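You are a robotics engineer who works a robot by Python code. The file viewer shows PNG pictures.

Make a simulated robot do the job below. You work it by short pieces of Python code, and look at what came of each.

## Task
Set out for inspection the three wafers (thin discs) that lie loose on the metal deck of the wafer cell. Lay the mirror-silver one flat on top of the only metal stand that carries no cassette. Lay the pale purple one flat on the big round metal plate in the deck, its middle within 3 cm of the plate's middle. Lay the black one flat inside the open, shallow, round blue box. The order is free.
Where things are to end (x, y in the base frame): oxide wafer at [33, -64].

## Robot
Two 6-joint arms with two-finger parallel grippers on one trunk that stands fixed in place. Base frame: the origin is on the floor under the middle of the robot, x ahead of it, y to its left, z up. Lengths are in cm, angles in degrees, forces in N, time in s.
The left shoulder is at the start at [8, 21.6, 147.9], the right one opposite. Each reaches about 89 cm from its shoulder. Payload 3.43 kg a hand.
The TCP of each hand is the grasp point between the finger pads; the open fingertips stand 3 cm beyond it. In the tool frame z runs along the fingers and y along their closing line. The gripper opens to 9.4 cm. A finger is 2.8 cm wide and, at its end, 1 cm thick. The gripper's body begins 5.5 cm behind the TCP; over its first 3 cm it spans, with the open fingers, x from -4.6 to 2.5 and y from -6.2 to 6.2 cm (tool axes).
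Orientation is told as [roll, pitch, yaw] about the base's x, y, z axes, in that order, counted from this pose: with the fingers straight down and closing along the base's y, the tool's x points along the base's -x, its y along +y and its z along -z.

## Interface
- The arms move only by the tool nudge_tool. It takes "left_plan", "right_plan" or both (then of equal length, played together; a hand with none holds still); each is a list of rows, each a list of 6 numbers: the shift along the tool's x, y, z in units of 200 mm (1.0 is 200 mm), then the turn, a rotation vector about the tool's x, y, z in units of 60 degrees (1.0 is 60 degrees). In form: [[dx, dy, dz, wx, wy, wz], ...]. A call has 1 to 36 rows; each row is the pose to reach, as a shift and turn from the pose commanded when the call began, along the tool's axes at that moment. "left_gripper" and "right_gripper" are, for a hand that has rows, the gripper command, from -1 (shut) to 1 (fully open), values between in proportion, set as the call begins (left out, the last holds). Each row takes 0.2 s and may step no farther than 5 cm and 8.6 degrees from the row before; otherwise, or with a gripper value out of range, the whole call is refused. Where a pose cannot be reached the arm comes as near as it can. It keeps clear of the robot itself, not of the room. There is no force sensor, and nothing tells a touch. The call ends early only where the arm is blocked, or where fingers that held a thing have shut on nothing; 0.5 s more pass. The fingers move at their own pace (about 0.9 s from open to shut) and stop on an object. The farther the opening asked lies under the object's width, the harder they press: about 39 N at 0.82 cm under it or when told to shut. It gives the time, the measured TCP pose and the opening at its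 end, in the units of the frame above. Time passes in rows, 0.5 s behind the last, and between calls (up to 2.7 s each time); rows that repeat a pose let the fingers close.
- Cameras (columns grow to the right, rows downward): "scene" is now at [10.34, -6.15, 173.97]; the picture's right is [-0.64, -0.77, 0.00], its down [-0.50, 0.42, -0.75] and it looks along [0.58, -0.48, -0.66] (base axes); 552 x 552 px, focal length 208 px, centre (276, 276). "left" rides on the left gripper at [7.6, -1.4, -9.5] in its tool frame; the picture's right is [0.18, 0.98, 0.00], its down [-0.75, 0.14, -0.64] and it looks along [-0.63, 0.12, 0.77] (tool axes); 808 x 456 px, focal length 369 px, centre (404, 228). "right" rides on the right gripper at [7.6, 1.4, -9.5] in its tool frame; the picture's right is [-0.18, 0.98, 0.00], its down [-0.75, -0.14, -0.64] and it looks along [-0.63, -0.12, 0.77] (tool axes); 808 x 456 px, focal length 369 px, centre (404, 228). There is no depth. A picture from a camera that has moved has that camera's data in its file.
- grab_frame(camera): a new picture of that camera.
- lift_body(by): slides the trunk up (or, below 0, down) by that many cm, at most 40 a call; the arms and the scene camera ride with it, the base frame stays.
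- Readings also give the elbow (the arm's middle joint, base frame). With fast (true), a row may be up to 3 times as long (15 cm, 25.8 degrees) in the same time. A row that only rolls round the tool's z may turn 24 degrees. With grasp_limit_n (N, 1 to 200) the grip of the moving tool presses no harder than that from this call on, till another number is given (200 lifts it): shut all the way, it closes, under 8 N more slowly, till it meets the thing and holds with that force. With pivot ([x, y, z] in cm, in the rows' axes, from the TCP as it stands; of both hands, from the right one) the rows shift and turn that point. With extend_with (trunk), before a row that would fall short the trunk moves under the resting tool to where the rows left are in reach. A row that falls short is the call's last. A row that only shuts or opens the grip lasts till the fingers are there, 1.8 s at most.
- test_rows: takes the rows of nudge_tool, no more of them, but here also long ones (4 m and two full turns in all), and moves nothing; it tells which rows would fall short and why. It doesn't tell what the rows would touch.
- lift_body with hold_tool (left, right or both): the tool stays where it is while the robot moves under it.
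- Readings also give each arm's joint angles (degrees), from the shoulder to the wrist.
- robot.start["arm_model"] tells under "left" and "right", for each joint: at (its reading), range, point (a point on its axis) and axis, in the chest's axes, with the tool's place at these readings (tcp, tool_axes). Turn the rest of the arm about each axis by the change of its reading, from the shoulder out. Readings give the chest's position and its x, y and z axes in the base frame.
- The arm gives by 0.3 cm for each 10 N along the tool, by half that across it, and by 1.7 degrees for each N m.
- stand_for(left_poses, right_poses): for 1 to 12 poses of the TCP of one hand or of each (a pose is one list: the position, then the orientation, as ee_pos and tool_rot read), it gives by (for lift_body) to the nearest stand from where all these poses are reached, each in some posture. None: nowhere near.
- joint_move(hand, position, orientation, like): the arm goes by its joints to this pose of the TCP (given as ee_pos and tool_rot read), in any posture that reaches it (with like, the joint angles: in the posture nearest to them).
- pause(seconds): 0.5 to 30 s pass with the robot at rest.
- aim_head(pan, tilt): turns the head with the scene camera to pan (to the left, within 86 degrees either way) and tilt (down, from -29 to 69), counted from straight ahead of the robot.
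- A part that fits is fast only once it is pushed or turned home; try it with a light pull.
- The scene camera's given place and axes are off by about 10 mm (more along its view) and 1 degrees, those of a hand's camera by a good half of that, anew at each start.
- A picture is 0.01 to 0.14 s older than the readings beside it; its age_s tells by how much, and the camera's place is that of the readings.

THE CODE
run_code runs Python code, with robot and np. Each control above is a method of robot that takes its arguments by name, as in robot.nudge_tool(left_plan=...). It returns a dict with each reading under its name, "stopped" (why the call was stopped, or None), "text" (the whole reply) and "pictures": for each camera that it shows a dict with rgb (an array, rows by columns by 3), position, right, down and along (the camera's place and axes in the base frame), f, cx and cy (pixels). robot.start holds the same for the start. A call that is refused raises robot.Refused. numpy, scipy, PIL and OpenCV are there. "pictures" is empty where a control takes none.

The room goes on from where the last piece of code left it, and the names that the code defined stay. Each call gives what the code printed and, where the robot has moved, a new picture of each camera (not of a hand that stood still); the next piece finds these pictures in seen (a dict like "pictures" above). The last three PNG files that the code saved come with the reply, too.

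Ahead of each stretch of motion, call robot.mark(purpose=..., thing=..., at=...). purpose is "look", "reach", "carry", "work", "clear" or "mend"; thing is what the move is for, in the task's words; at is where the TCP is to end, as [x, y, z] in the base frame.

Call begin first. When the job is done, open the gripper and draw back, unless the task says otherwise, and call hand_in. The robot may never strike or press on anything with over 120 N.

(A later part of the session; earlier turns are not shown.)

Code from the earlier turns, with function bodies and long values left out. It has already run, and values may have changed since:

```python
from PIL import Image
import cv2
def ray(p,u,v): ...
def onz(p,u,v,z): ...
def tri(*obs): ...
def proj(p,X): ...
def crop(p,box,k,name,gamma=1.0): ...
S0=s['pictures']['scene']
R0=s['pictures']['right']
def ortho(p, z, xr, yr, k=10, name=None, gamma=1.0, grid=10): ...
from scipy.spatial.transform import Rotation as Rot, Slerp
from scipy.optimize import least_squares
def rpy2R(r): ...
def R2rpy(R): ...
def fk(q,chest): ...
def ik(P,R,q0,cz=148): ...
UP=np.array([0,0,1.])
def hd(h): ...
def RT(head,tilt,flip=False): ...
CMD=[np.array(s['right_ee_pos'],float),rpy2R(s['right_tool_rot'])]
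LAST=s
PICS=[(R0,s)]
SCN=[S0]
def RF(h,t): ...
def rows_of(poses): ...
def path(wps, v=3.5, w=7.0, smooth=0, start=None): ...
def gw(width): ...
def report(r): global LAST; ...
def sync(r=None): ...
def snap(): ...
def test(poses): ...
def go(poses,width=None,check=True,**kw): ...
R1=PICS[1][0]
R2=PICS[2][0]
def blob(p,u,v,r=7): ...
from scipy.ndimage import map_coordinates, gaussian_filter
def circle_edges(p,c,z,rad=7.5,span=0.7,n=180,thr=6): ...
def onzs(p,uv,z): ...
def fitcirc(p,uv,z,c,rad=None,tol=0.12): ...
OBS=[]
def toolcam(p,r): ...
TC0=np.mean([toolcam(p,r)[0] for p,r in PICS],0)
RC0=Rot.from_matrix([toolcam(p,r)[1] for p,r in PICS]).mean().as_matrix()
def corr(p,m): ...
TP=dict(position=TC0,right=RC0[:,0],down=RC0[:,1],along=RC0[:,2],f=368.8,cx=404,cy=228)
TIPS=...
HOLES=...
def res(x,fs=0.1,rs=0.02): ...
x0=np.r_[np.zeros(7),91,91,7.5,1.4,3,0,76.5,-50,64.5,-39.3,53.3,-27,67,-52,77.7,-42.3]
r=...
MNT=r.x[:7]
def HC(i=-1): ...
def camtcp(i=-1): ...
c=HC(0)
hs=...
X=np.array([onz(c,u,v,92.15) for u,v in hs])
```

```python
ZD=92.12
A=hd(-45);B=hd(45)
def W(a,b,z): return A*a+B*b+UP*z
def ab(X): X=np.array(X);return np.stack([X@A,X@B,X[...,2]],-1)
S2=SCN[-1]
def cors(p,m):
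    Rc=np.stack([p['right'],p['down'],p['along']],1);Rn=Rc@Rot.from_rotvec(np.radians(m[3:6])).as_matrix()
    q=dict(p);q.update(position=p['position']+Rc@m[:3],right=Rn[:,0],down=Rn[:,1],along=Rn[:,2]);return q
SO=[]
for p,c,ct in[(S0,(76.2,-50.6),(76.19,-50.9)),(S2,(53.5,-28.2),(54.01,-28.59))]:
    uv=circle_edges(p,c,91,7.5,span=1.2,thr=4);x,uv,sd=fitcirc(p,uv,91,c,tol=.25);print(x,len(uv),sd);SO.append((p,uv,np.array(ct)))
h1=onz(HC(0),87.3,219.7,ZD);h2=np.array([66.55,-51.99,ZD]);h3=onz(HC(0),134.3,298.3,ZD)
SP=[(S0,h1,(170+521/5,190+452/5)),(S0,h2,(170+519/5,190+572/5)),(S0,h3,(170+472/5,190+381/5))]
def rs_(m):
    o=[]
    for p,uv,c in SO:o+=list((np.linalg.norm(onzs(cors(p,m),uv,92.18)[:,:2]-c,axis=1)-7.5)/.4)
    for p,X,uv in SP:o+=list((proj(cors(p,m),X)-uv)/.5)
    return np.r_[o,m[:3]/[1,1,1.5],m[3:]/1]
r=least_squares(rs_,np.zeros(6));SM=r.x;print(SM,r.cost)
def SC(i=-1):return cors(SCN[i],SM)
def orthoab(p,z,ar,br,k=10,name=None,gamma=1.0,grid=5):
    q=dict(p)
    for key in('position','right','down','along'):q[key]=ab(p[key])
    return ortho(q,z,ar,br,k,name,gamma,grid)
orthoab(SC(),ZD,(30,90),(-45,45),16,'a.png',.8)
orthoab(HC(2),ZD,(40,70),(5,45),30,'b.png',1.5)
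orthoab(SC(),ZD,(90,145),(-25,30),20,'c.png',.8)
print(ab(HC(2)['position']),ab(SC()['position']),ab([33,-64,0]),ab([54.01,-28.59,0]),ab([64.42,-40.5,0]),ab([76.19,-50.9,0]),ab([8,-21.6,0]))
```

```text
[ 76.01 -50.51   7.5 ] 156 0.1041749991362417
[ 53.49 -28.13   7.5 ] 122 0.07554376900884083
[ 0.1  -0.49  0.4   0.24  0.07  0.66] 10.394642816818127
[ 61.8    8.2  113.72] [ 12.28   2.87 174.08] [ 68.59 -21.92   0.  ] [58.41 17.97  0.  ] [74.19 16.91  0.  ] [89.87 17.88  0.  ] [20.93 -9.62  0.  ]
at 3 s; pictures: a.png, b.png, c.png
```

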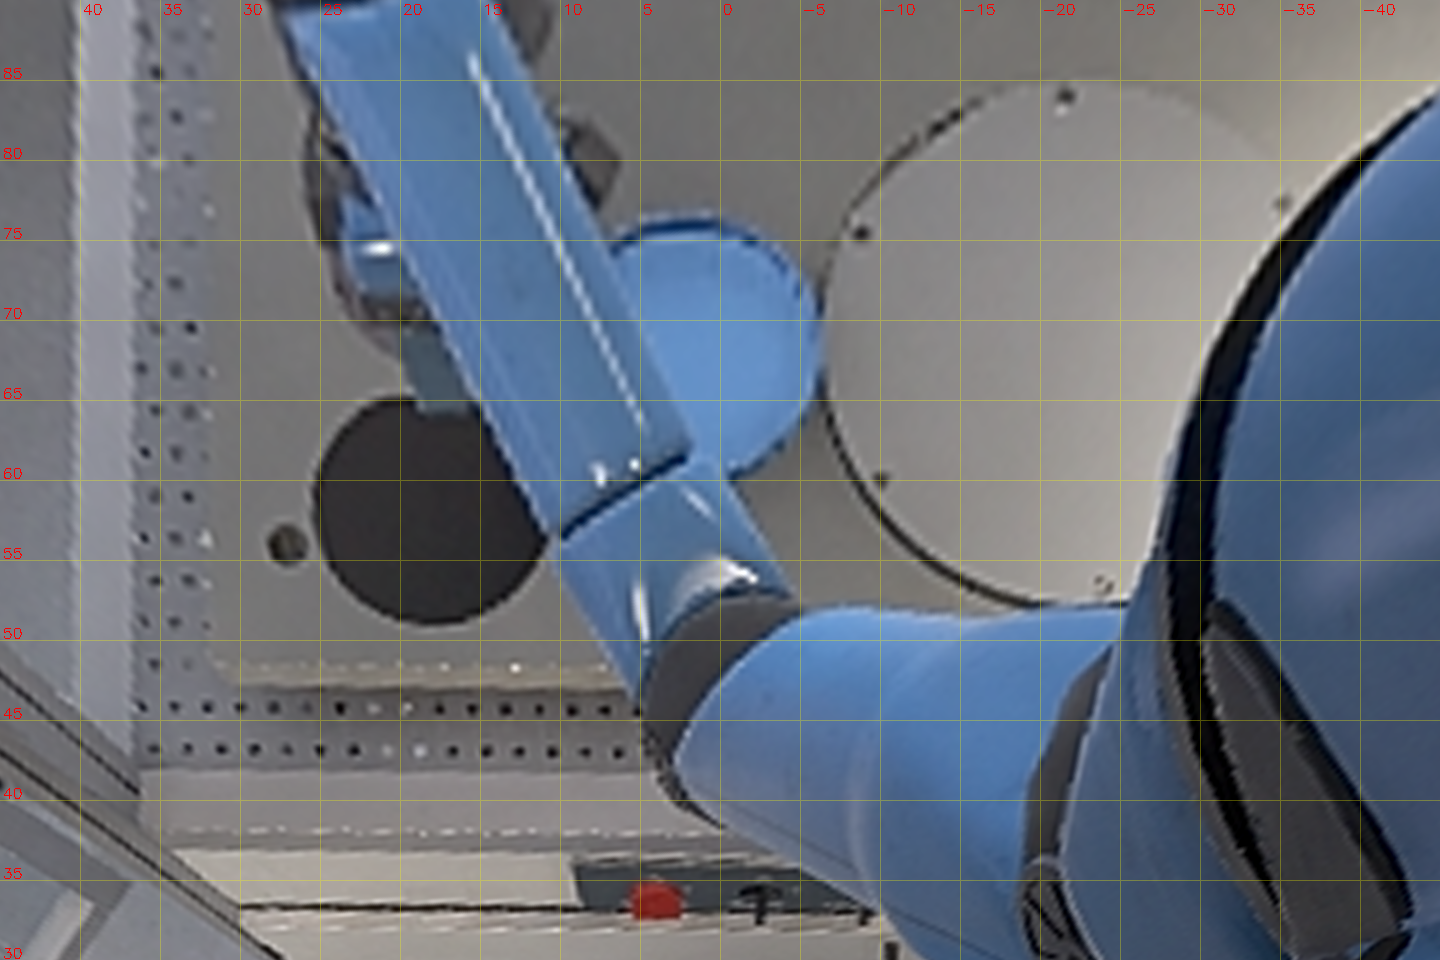

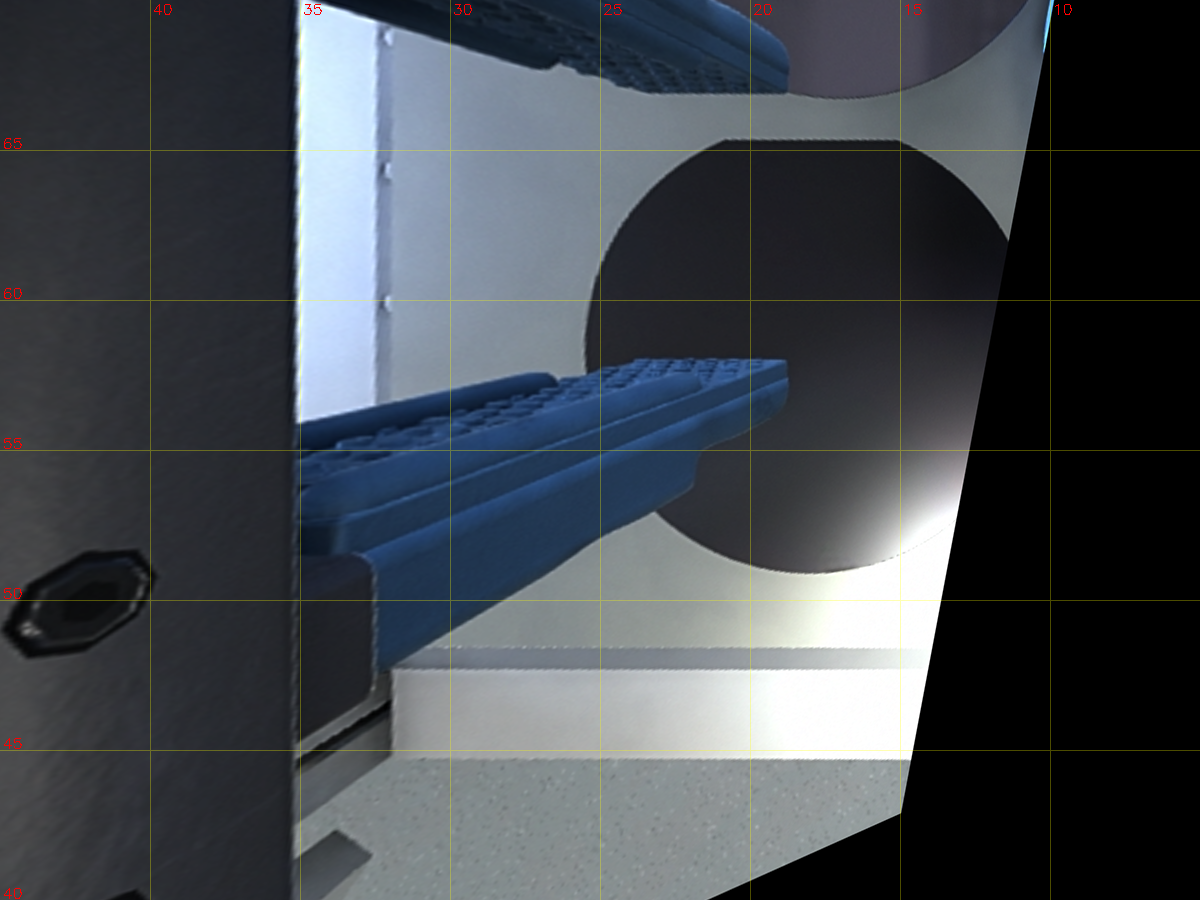

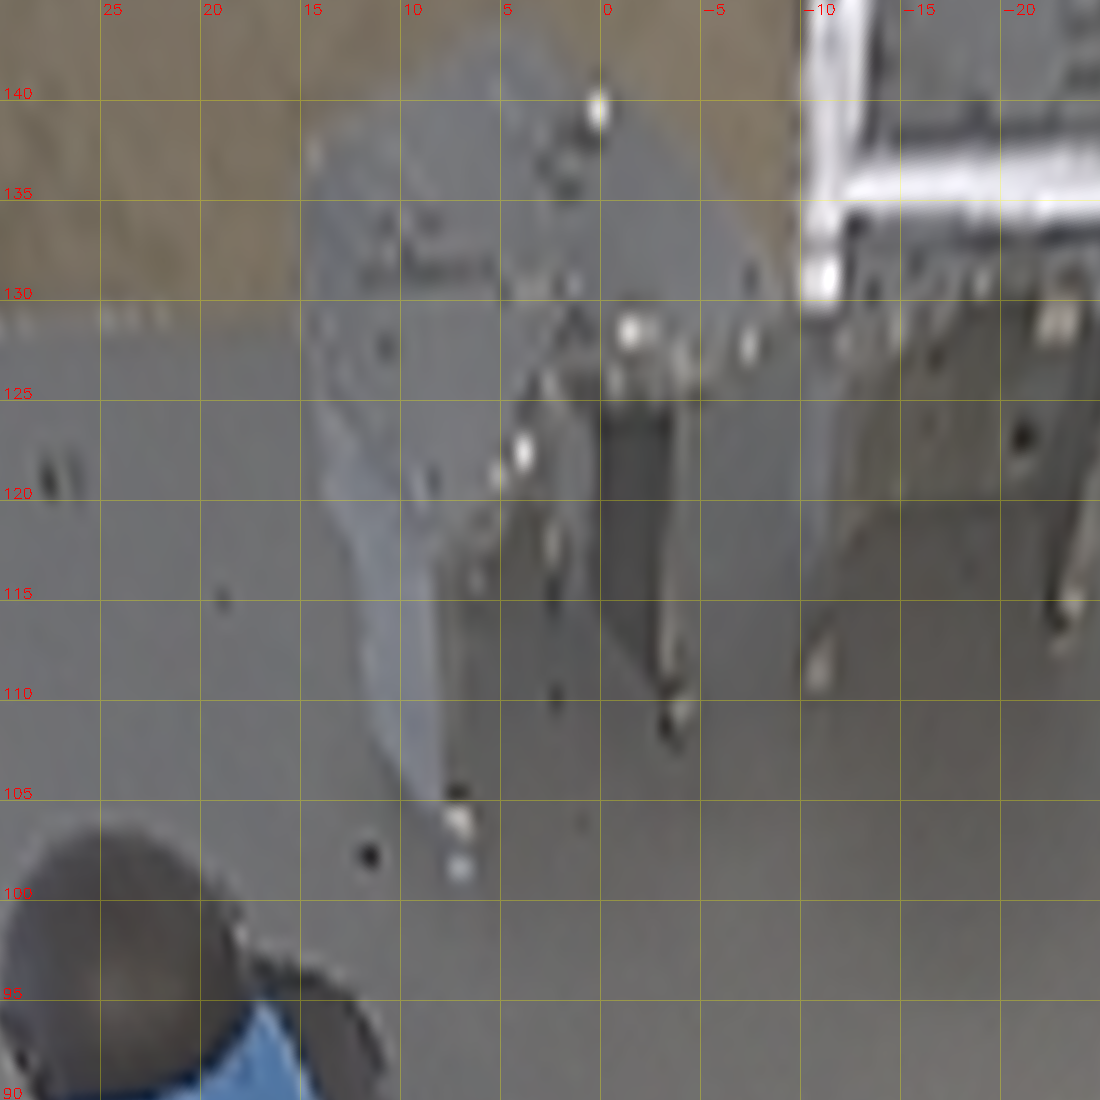

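```python
CMD[0]=np.array([55.16,-32.78,104.02]);CMD[1]=rpy2R([0.04,-0.25,45.0])
def st():
    P,R=camtcp();print('camtcp ab',ab(P),'err ab',ab(P-CMD[0]),'read err',ab(np.array(LAST['right_ee_pos'])-CMD[0]),'rot ab',ab(np.degrees(Rot.from_matrix(R@CMD[1].T).as_rotvec())))
def wafer(c,i=-1,z=92.18,span=0.7,thr=6):
    p=HC(i);c=W(c[0],c[1],0)[:2];uv=circle_edges(p,c,z,7.5,span=span,n=360,thr=thr);x,uv,sd=fitcirc(p,uv,z,c,tol=.06)
    zz=p['position'][2]-(p['position'][2]-z)*7.48/x[2]
    print('wafer ab',ab([x[0],x[1],0])[:2],'r',round(x[2],3),'n',len(uv),'sd',round(sd,3),'z for r=7.48',round(zz,2));return x,uv
T=W(60.7,18.0,95.25)
robot.mark(purpose='reach',thing='black wafer',at=list(T))
pl=path([(W(60.8,17.8,98),RF(-45,90)),(W(60.7,18,95.8),RF(-45,90))],v=2.5,smooth=1)+[(W(60.7,18,95.45),RF(-45,90)),(T,RF(-45,90))]
r=go(pl,width=2.6);st();wafer((58.41,17.97));wafer((74.19,16.91));
```

```text
7 every row is in reach
t 4.8 stopped None pos [ 55.7  -30.31  95.04] err [ 0.05 -0.12 -0.21] roterr [-0.14  0.14  0.1 ] w 2.64 q [10.5, 21.1, 0.0, 75.9, -0.2, -97.1, -55.5] chest 147.99
pic 3
camtcp ab [60.79 17.76 95.22] err ab [ 0.09 -0.24 -0.03] read err [ 0.12 -0.05 -0.21] rot ab [-0.23  0.09 -0.06]
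wafer ab [58.47 17.89] r 7.516 n 136 sd 0.012 z for r=7.48 92.24
wafer ab [74.29 16.83] r 7.496 n 205 sd 0.014 z for r=7.48 92.21
at 5 s; pictures: scene, right
```

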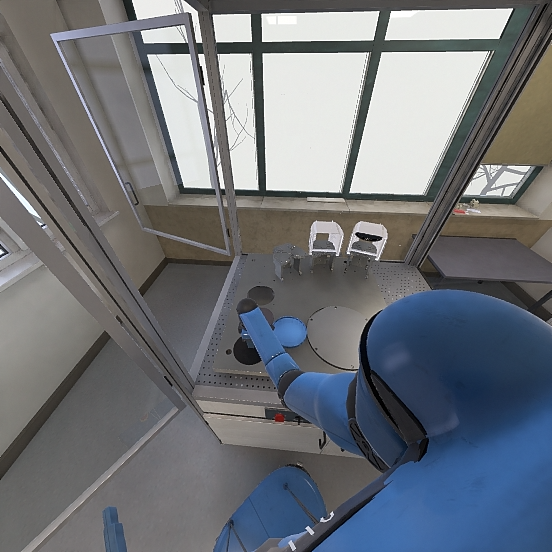

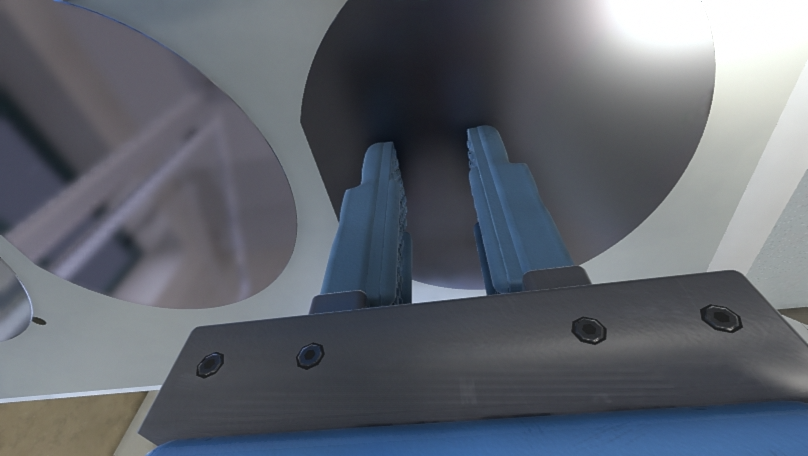

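```python
Rv=RF(-45,90)
robot.mark(purpose='work',thing='black wafer',at=list(W(52.7,18,95.07)))
pl=[(W(60.7,18,95.07),Rv)]+path([(W(57.7,18,95.07),Rv)],v=1.0,start=(W(60.7,18,95.07),Rv))
r=go(pl);st();wafer((74.19,16.91));
orthoab(HC(),92.2,(40,70),(5,35),30,'b.png',1.0);
```

```text
6 every row is in reach
t 6.3 stopped None pos [ 53.58 -28.23  95.04] err [ 0.05 -0.16 -0.03] roterr [-0.14 -0.    0.1 ] w 2.59 q [8.4, 17.0, 0.0, 81.8, -0.1, -98.8, -53.4] chest 147.99
pic 4
camtcp ab [57.91 17.82 95.15] err ab [ 0.21 -0.18  0.08] read err [ 0.15 -0.07 -0.03] rot ab [-0.08 -0.12 -0.11]
wafer ab [74.32 16.79] r 7.485 n 196 sd 0.016 z for r=7.48 92.19
at 6 s; pictures: scene, right, b.png
```

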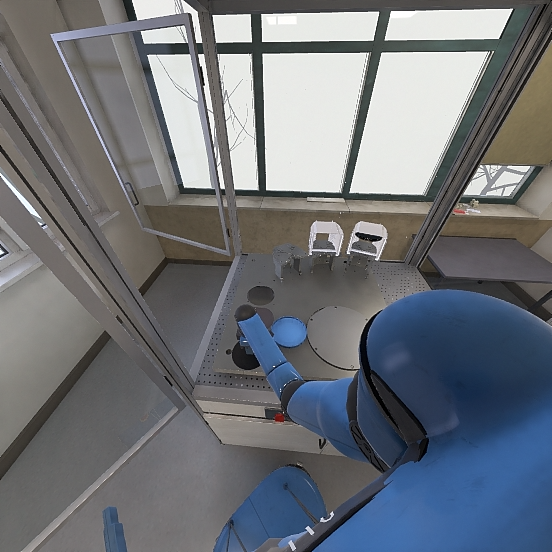

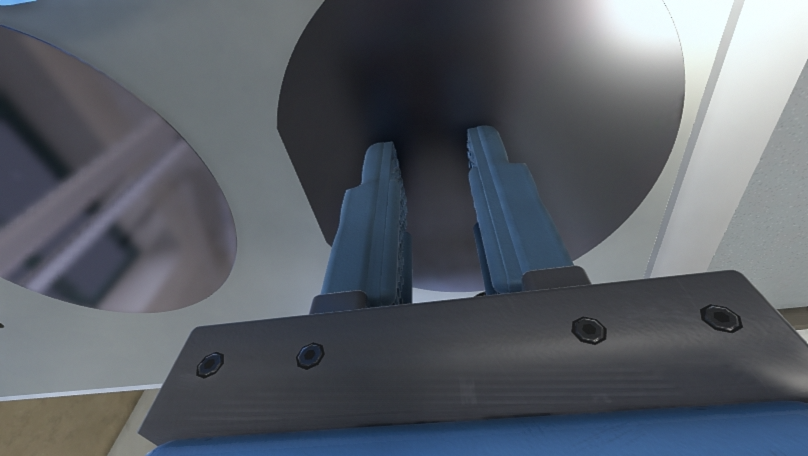

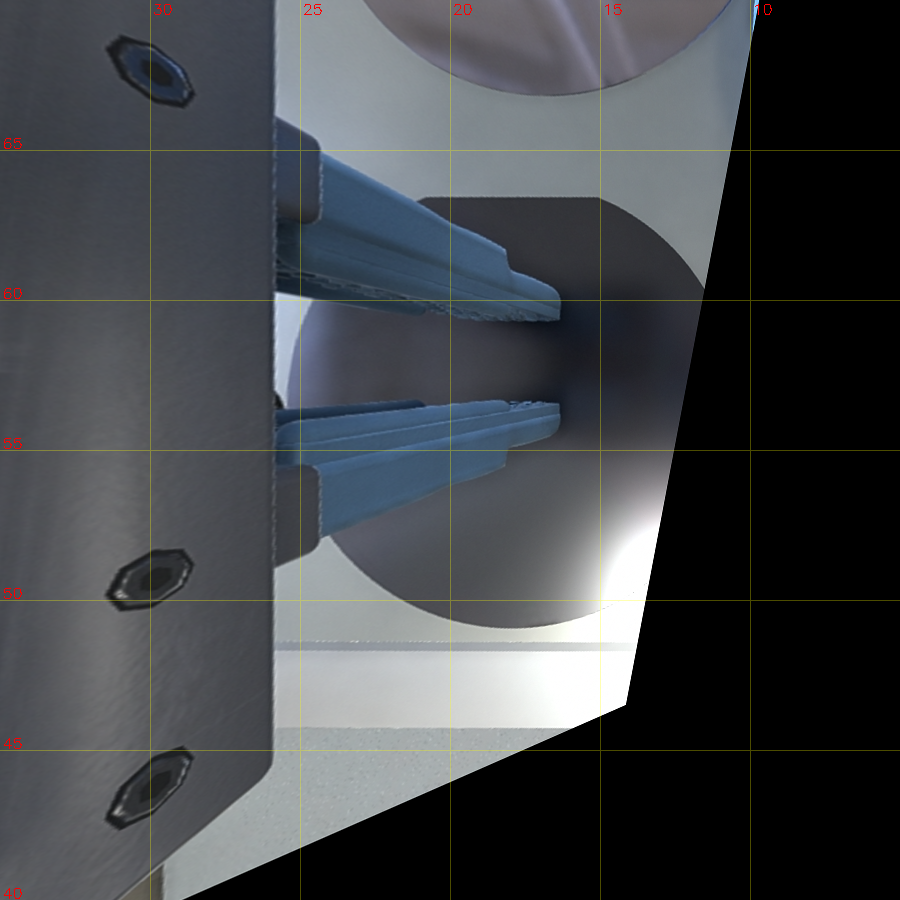

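```python
pl=path([(W(57.3,18,94.97),Rv),(W(52.2,18,94.97),Rv)],v=1.0)
r=go(pl);st();
orthoab(HC(),92.2,(35,65),(5,35),30,'b.png',1.0);wafer((51.2,17.9),span=1.2);
```

```text
8 every row is in reach
t 8.3 stopped None pos [ 49.65 -24.51  95.05] err [ 0.01 -0.33  0.08] roterr [-0.14  0.   -0.1 ] w 2.6 q [3.9, 10.1, 0.0, 91.4, -0.1, -101.4, -48.9] chest 147.99
pic 5
camtcp ab [52.47 17.88 95.18] err ab [ 0.27 -0.12  0.21] read err [ 0.24 -0.22  0.08] rot ab [-0.11 -0.14 -0.01]
wafer ab [51.11 18.04] r 7.502 n 108 sd 0.017 z for r=7.48 92.22
at 8 s; pictures: scene, right, b.png
```

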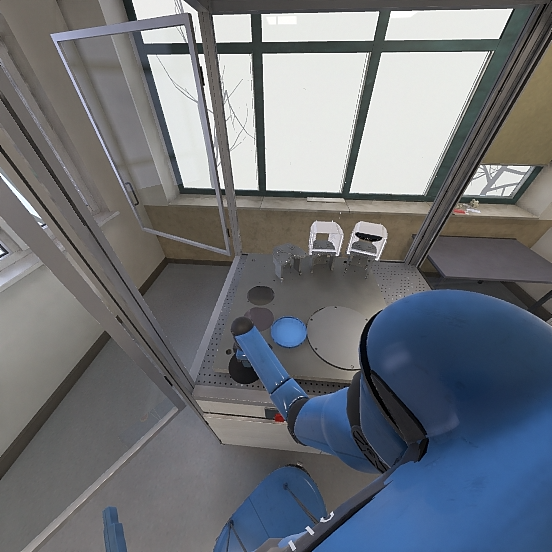

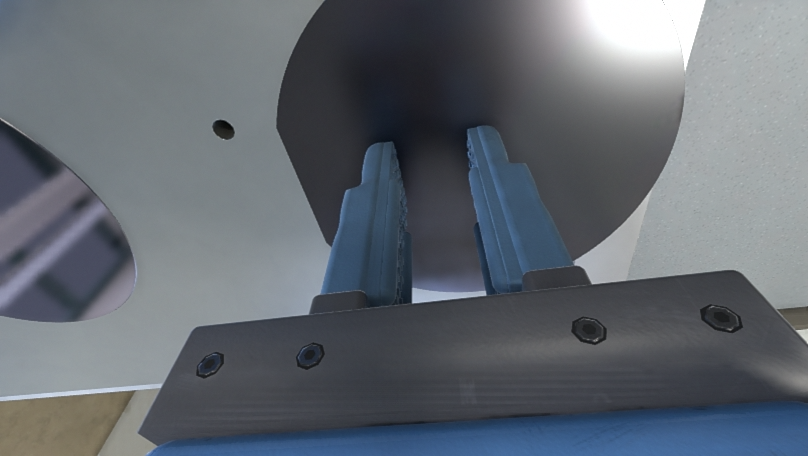

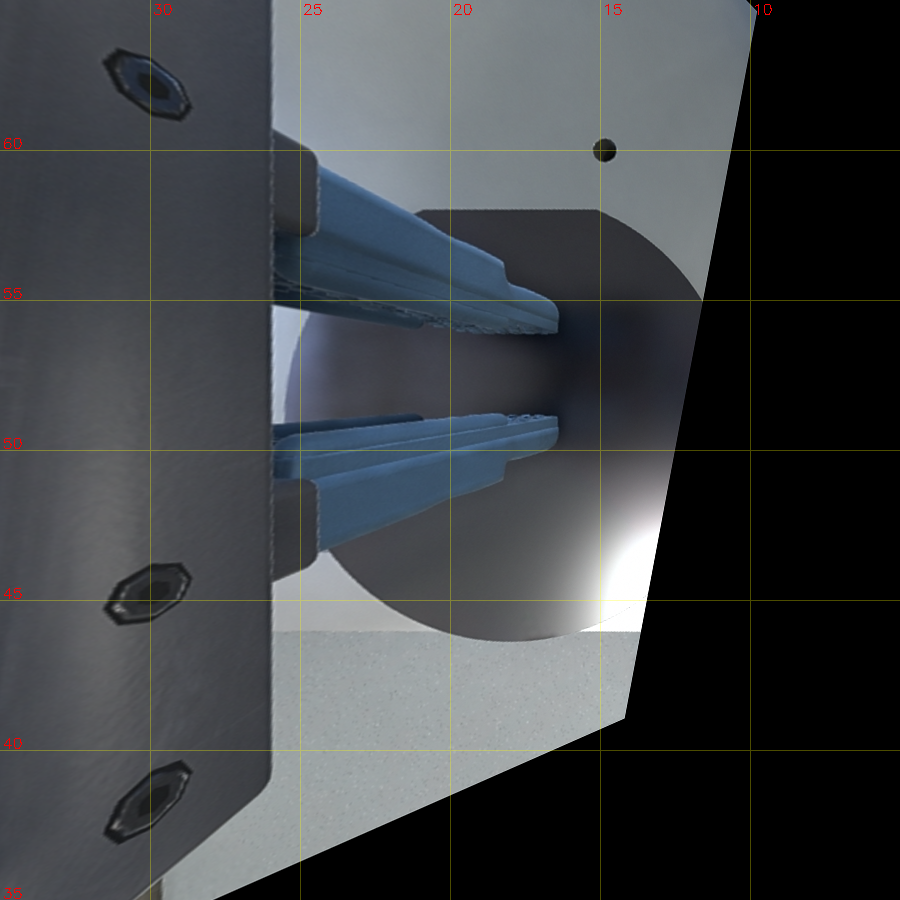

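```python
def tipose(a,b,z,h,t,ty=0):
    # pose whose point (0, ty, 3) of the tool (ty>0: toward the lower finger) is at the cell point a,b,z
    R=RF(h,t);return (W(a,b,z)-R@[0,ty,3],R)
def joints(poses,cz=None,every=3):
    q=LAST['right_joint angles'];cz=cz or LAST['chest position'][2]
    for i,(P,R) in enumerate(poses):
        q,e,pts=ik(P,R,q,cz)
        if i%every==0 or i==len(poses)-1 or e>.05:print(i,q.round(0),round(e,2),'elbow ab',ab(pts[3]).round(0),'wrist ab',ab(pts[5]).round(0))
BOXS=SC()
pl=[(W(51.6,18,94.97),Rv),(W(51.6,18,95.4),Rv)]
pl+=path([tipose(51.3,18,94.3,-45,86),tipose(44,18,96,-45,48),tipose(41.2,18,94,-45,20),tipose(41.2,18.1,92.2,-45,0)],v=2,w=7.5,smooth=1.2,start=pl[-1])
joints(pl)
robot.mark(purpose='reach',thing='black wafer',at=list(W(44.2,18,92.2)))
r=go(pl);st()
orthoab(SC(),ZD,(30,90),(-25,45),18,'a.png',.8);
```

```text
0 [   3.    9.    0.   92.   -0. -101.  -48.] 0.0 elbow ab [ 28.  -3. 113.] wrist ab [ 52.  18. 115.]
3 [  -1.    5.    0.  100.   -5. -101.  -45.] 0.0 elbow ab [ 26.  -5. 112.] wrist ab [ 48.  18. 117.]
6 [-17.  -7.   0. 111. -25. -90. -31.] 0.0 elbow ab [ 21. -10. 112.] wrist ab [ 35.  18. 116.]
9 [-37. -12.   0. 106. -50. -86.  -8.] 0.0 elbow ab [ 20. -14. 112.] wrist ab [ 25.  18. 110.]
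12 [-49.  -9.   0.  85. -73. -90.  14.] 0.0 elbow ab [ 21. -12. 112.] wrist ab [ 19.  18. 100.]
15 [-52.  -2.   0.  61. -87. -96.  31.] 0.0 elbow ab [ 21.  -7. 112.] wrist ab [18. 18. 92.]
16 every row is in reach
t 11.9 stopped None pos [ 39.74 -14.49  91.87] err [-0.07 -0.28 -0.33] roterr [-0.14 -0.14  0.1 ] w 2.64 q [-51.3, -2.2, 0.0, 60.9, -87.0, -95.4, 31.3] chest 147.99
pic 6
camtcp ab [38.28 17.95 92.13] err ab [ 0.08 -0.15 -0.07] read err [ 0.15 -0.25 -0.33] rot ab [-0.15 -0.3   0.09]
at 12 s; pictures: scene, right, a.png
```

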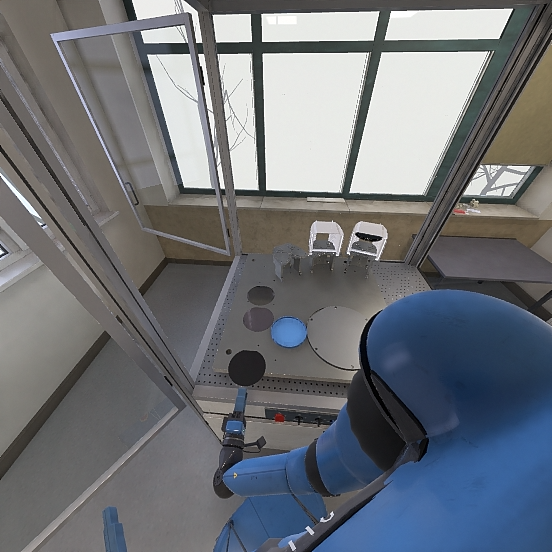

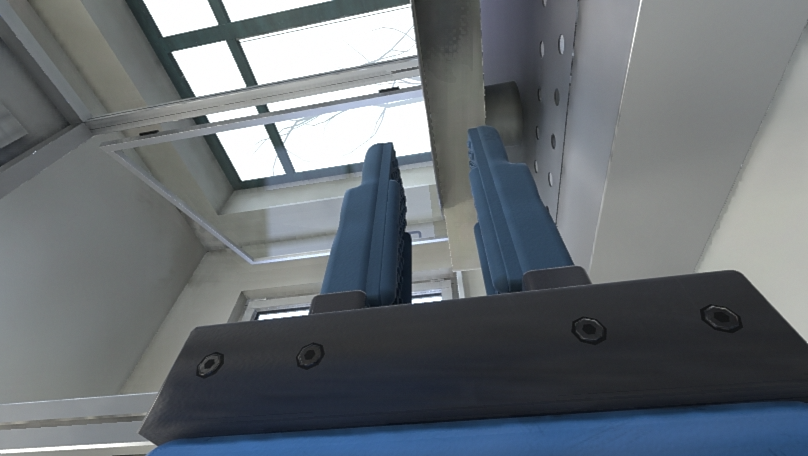

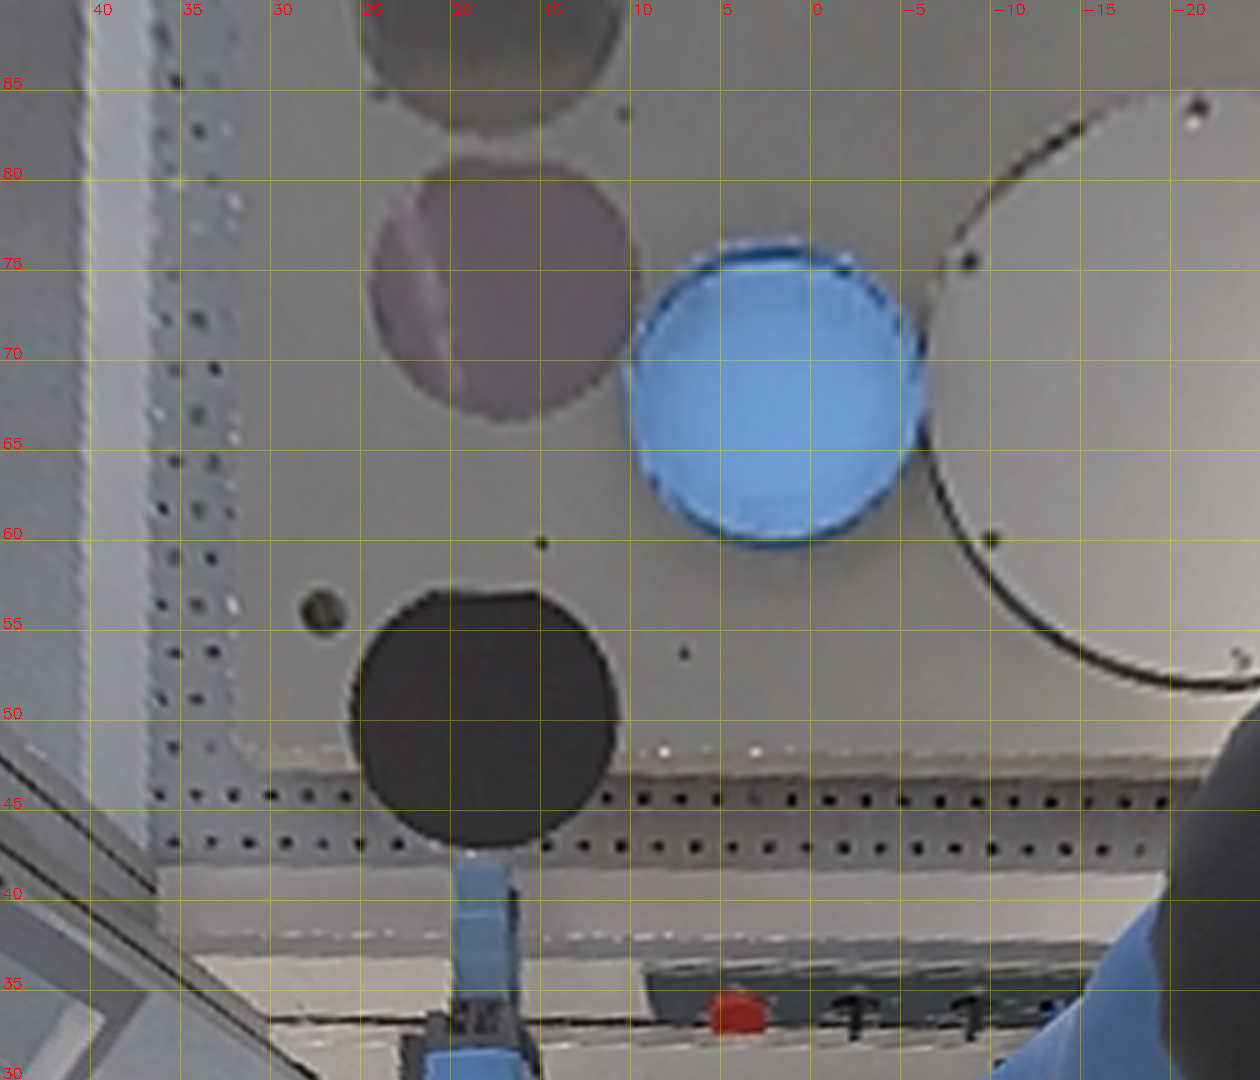

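```python
def overlay(p,curves,box,k,name,gamma=1.0):
    a=(255*(p['rgb']/255.)**gamma).astype(np.uint8)
    im=Image.fromarray(a).crop(box);im=np.array(im.resize((im.width*k,im.height*k),Image.LANCZOS))
    for X,col in curves:
        X=np.array(X);X=X[(X-p['position'])@p['along']>1]
        for u,v in proj(p,X): cv2.circle(im,(int((u-box[0])*k),int((v-box[1])*k)),1,col,-1)
    Image.fromarray(im).save(name)
def circ(c,r,n=90,R=None):
    t=np.linspace(0,2*np.pi,n,endpoint=False)
    e1,e2=(A,B) if R is None else (R[:,0],R[:,2])
    return c+r*(np.outer(np.cos(t),e1)+np.outer(np.sin(t),e2))
overlay(HC(),[(circ(W(50.5,18.05,92.15),7.5,40),(255,0,0)),([W(48.45,b,ZD) for b in np.arange(5,32,2)],(0,255,0))],(340,0,640,300),4,'a.png',.7)
BOXI=len(SCN)-1
orthoab(SC(),ZD,(56,80),(-10,14),45,'b.png',1,grid=2)
p=SC()
for c in[(50.5,18.05),(74.25,16.87),(89.87,17.88)]:
    c3=W(*c,0)[:2];uv=circle_edges(p,c3,92.2,7.5,span=1.0,thr=3);x,uv,sd=fitcirc(p,uv,92.2,c3,tol=.25);print(c,ab([x[0],x[1],0]),x[2],len(uv),sd)
ims=[orthoab(HC(i),ZD,(58,80),(6,14),50,None,1,grid=1) for i in(2,3,4)]
Image.fromarray(np.hstack(ims)).save('c.png')
for i in(2,3,4):print(ab(HC(i)['position']))
```

```text
(50.5, 18.05) [50.2  18.13  0.  ] 7.446559045350649 163 0.07265484760826312
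(74.25, 16.87) [74.12 16.93  0.  ] 7.521431301504293 143 0.08496467264624337
(89.87, 17.88) [89.86 17.86  0.  ] 7.4558834470744575 154 0.10645970181453994
[ 61.8    8.2  113.72]
[ 60.45  10.22 104.99]
[ 57.52  10.26 104.9 ]
at 12 s; pictures: a.png, b.png, c.png
```

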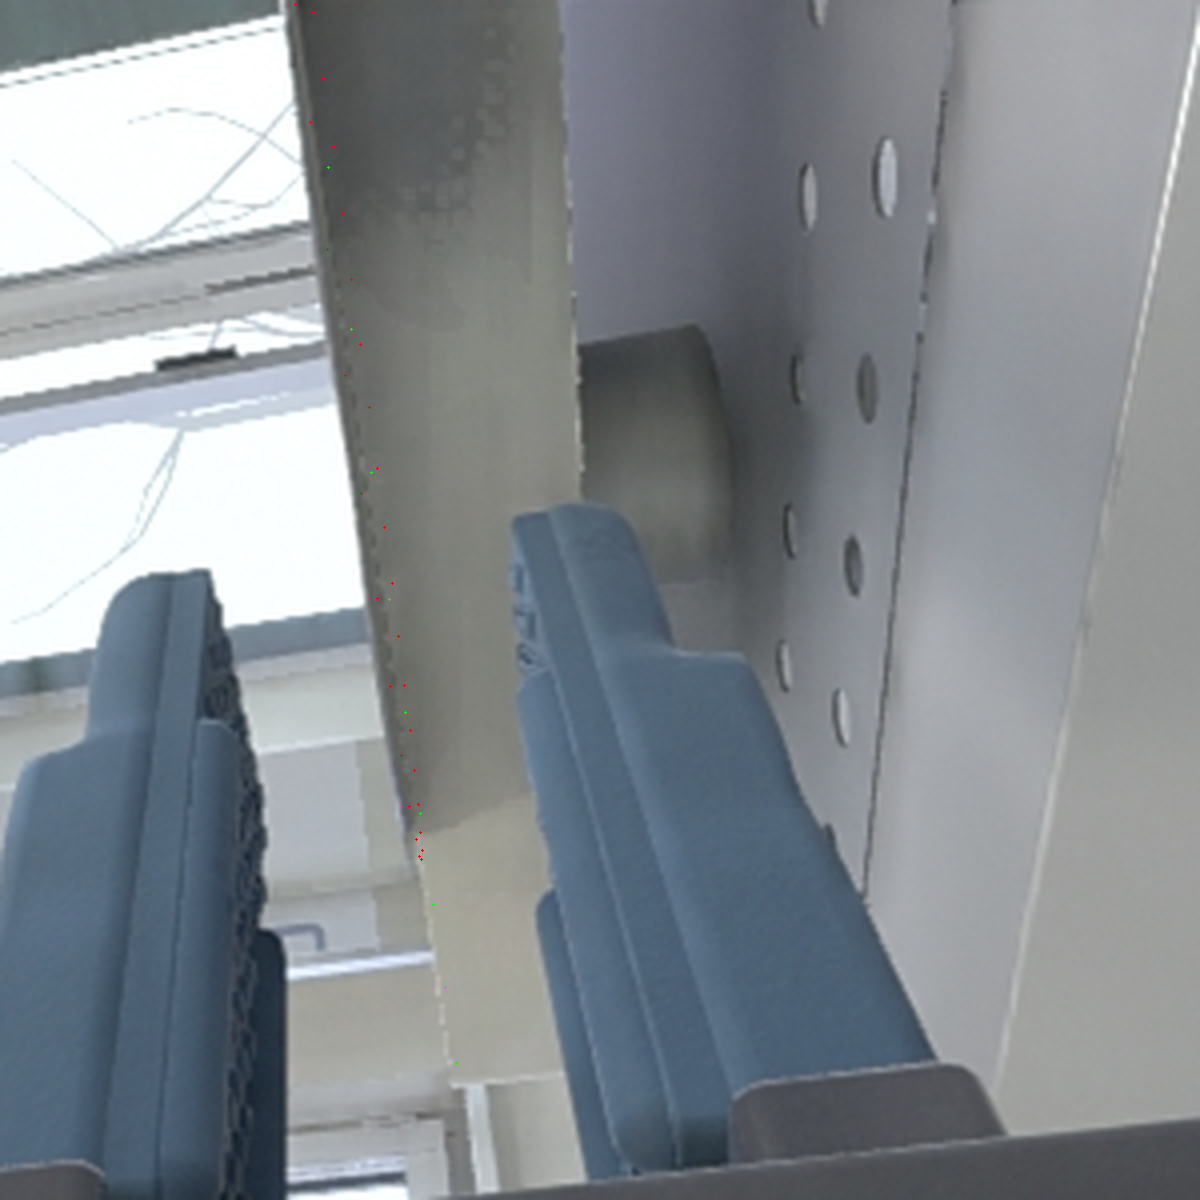

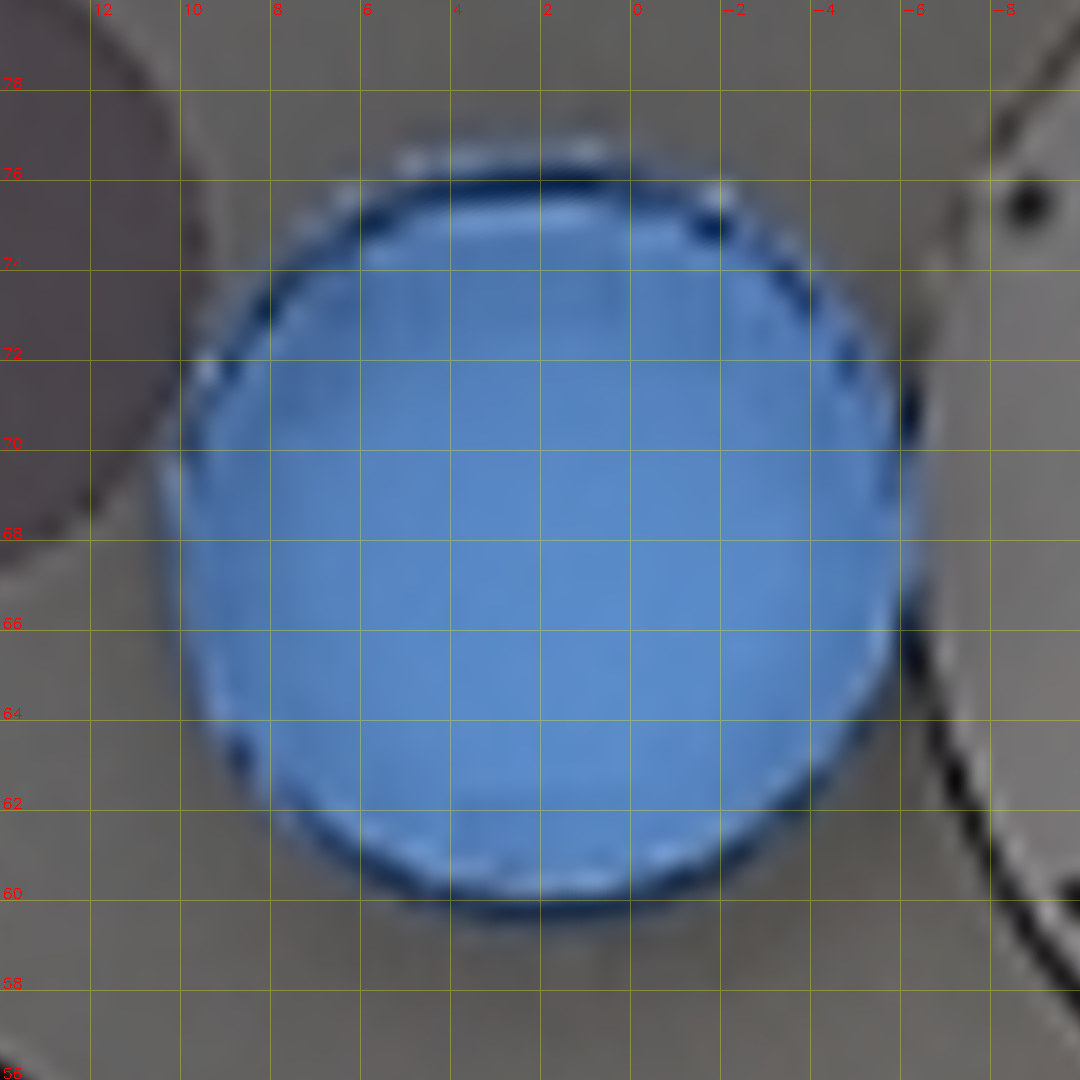

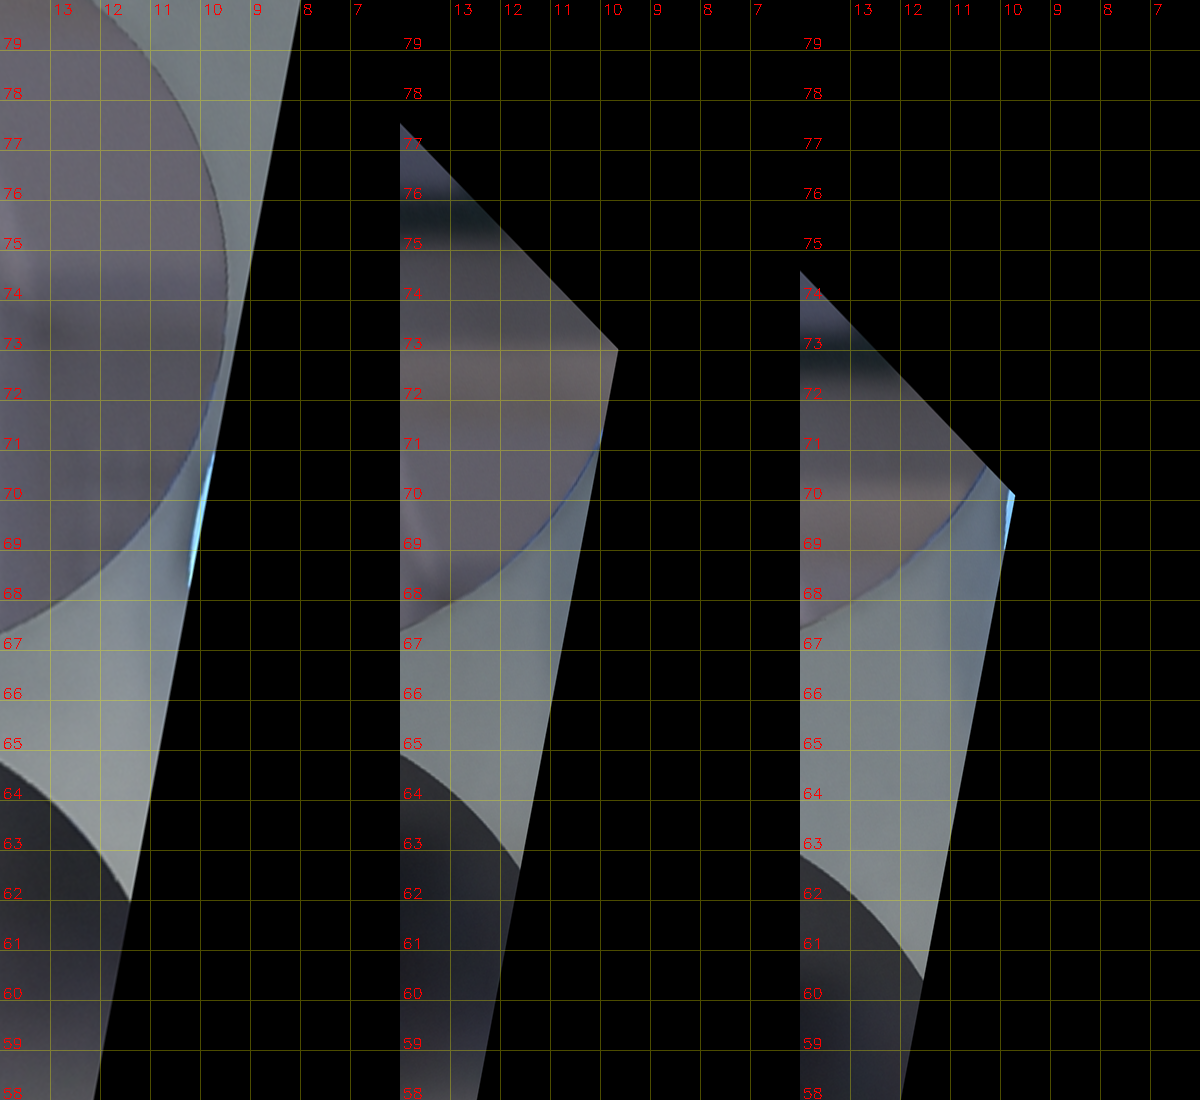

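```python
Rh=RF(-45,0)
pl=path([(W(44.0,18.2,92.38),Rh)],v=2)
r=go(pl);st()
r=go([(CMD[0],Rh)],width=0,grasp_limit_n=20);st();print(r['text'])
crop(HC(),(300,0,600,320),4,'a.png',.7)
orthoab(SC(),ZD,(30,80),(-10,35),22,'b.png',.8);
```

```text
5 every row is in reach
t 13.4 stopped None pos [ 44.01 -18.57  92.17] err [ 0.03 -0.33 -0.21] roterr [-0.07  0.21  0.1 ] w 2.64 q [-39.2, -2.2, 0.0, 61.4, -93.0, -85.0, 30.7] chest 147.99
pic 7
camtcp ab [44.19 18.   92.15] err ab [ 0.19 -0.2  -0.23] read err [ 0.25 -0.21 -0.21] rot ab [-0.13  0.11 -0.03]
1 every row is in reach
t 14.7 stopped None pos [ 43.89 -18.52  92.12] err [-0.09 -0.28 -0.26] roterr [-0.07  0.21  0.1 ] w 0.39 q [-39.3, -2.3, 0.0, 61.5, -92.9, -85.1, 30.7] chest 147.99
pic 8
camtcp ab [44.15 18.   92.21] err ab [ 0.15 -0.2  -0.17] read err [ 0.13 -0.26 -0.26] rot ab [-0.15  0.01  0.05]
time: 14.7
left_ee_pos: [28.62, 21.54, 116.96]
left_tool_rot: [0.2, -88.8, -0.2]
left_width: 9.38
left_joint angles: [0.0, -62.1, 0.0, 140.2, 0.0, 10.6, 0.0]
left_elbow: [-22.32, 21.51, 127.69]
right_ee_pos: [43.89, -18.52, 92.12]
right_tool_rot: [-89.9, 0.2, 45.1]
right_width: 0.39
right_joint angles: [-39.3, -2.3, 0.0, 61.5, -92.9, -85.1, 30.7]
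right_elbow: [9.83, -20.19, 111.54]
right joints allow a turn about the tool's z of: [140.0, -200.0]
trunk travel left (down, up): [-81.1, 2.9]
chest position: [0.03, -0.07, 147.99]
chest axes: [[1.0, 0.0, -0.0001], [0.0, 1.0, 0.0], [0.0001, 0.0, 1.0]]
head pan, tilt: [-40.1, 41.2]
at 15 s; pictures: scene, right, a.png, b.png
```

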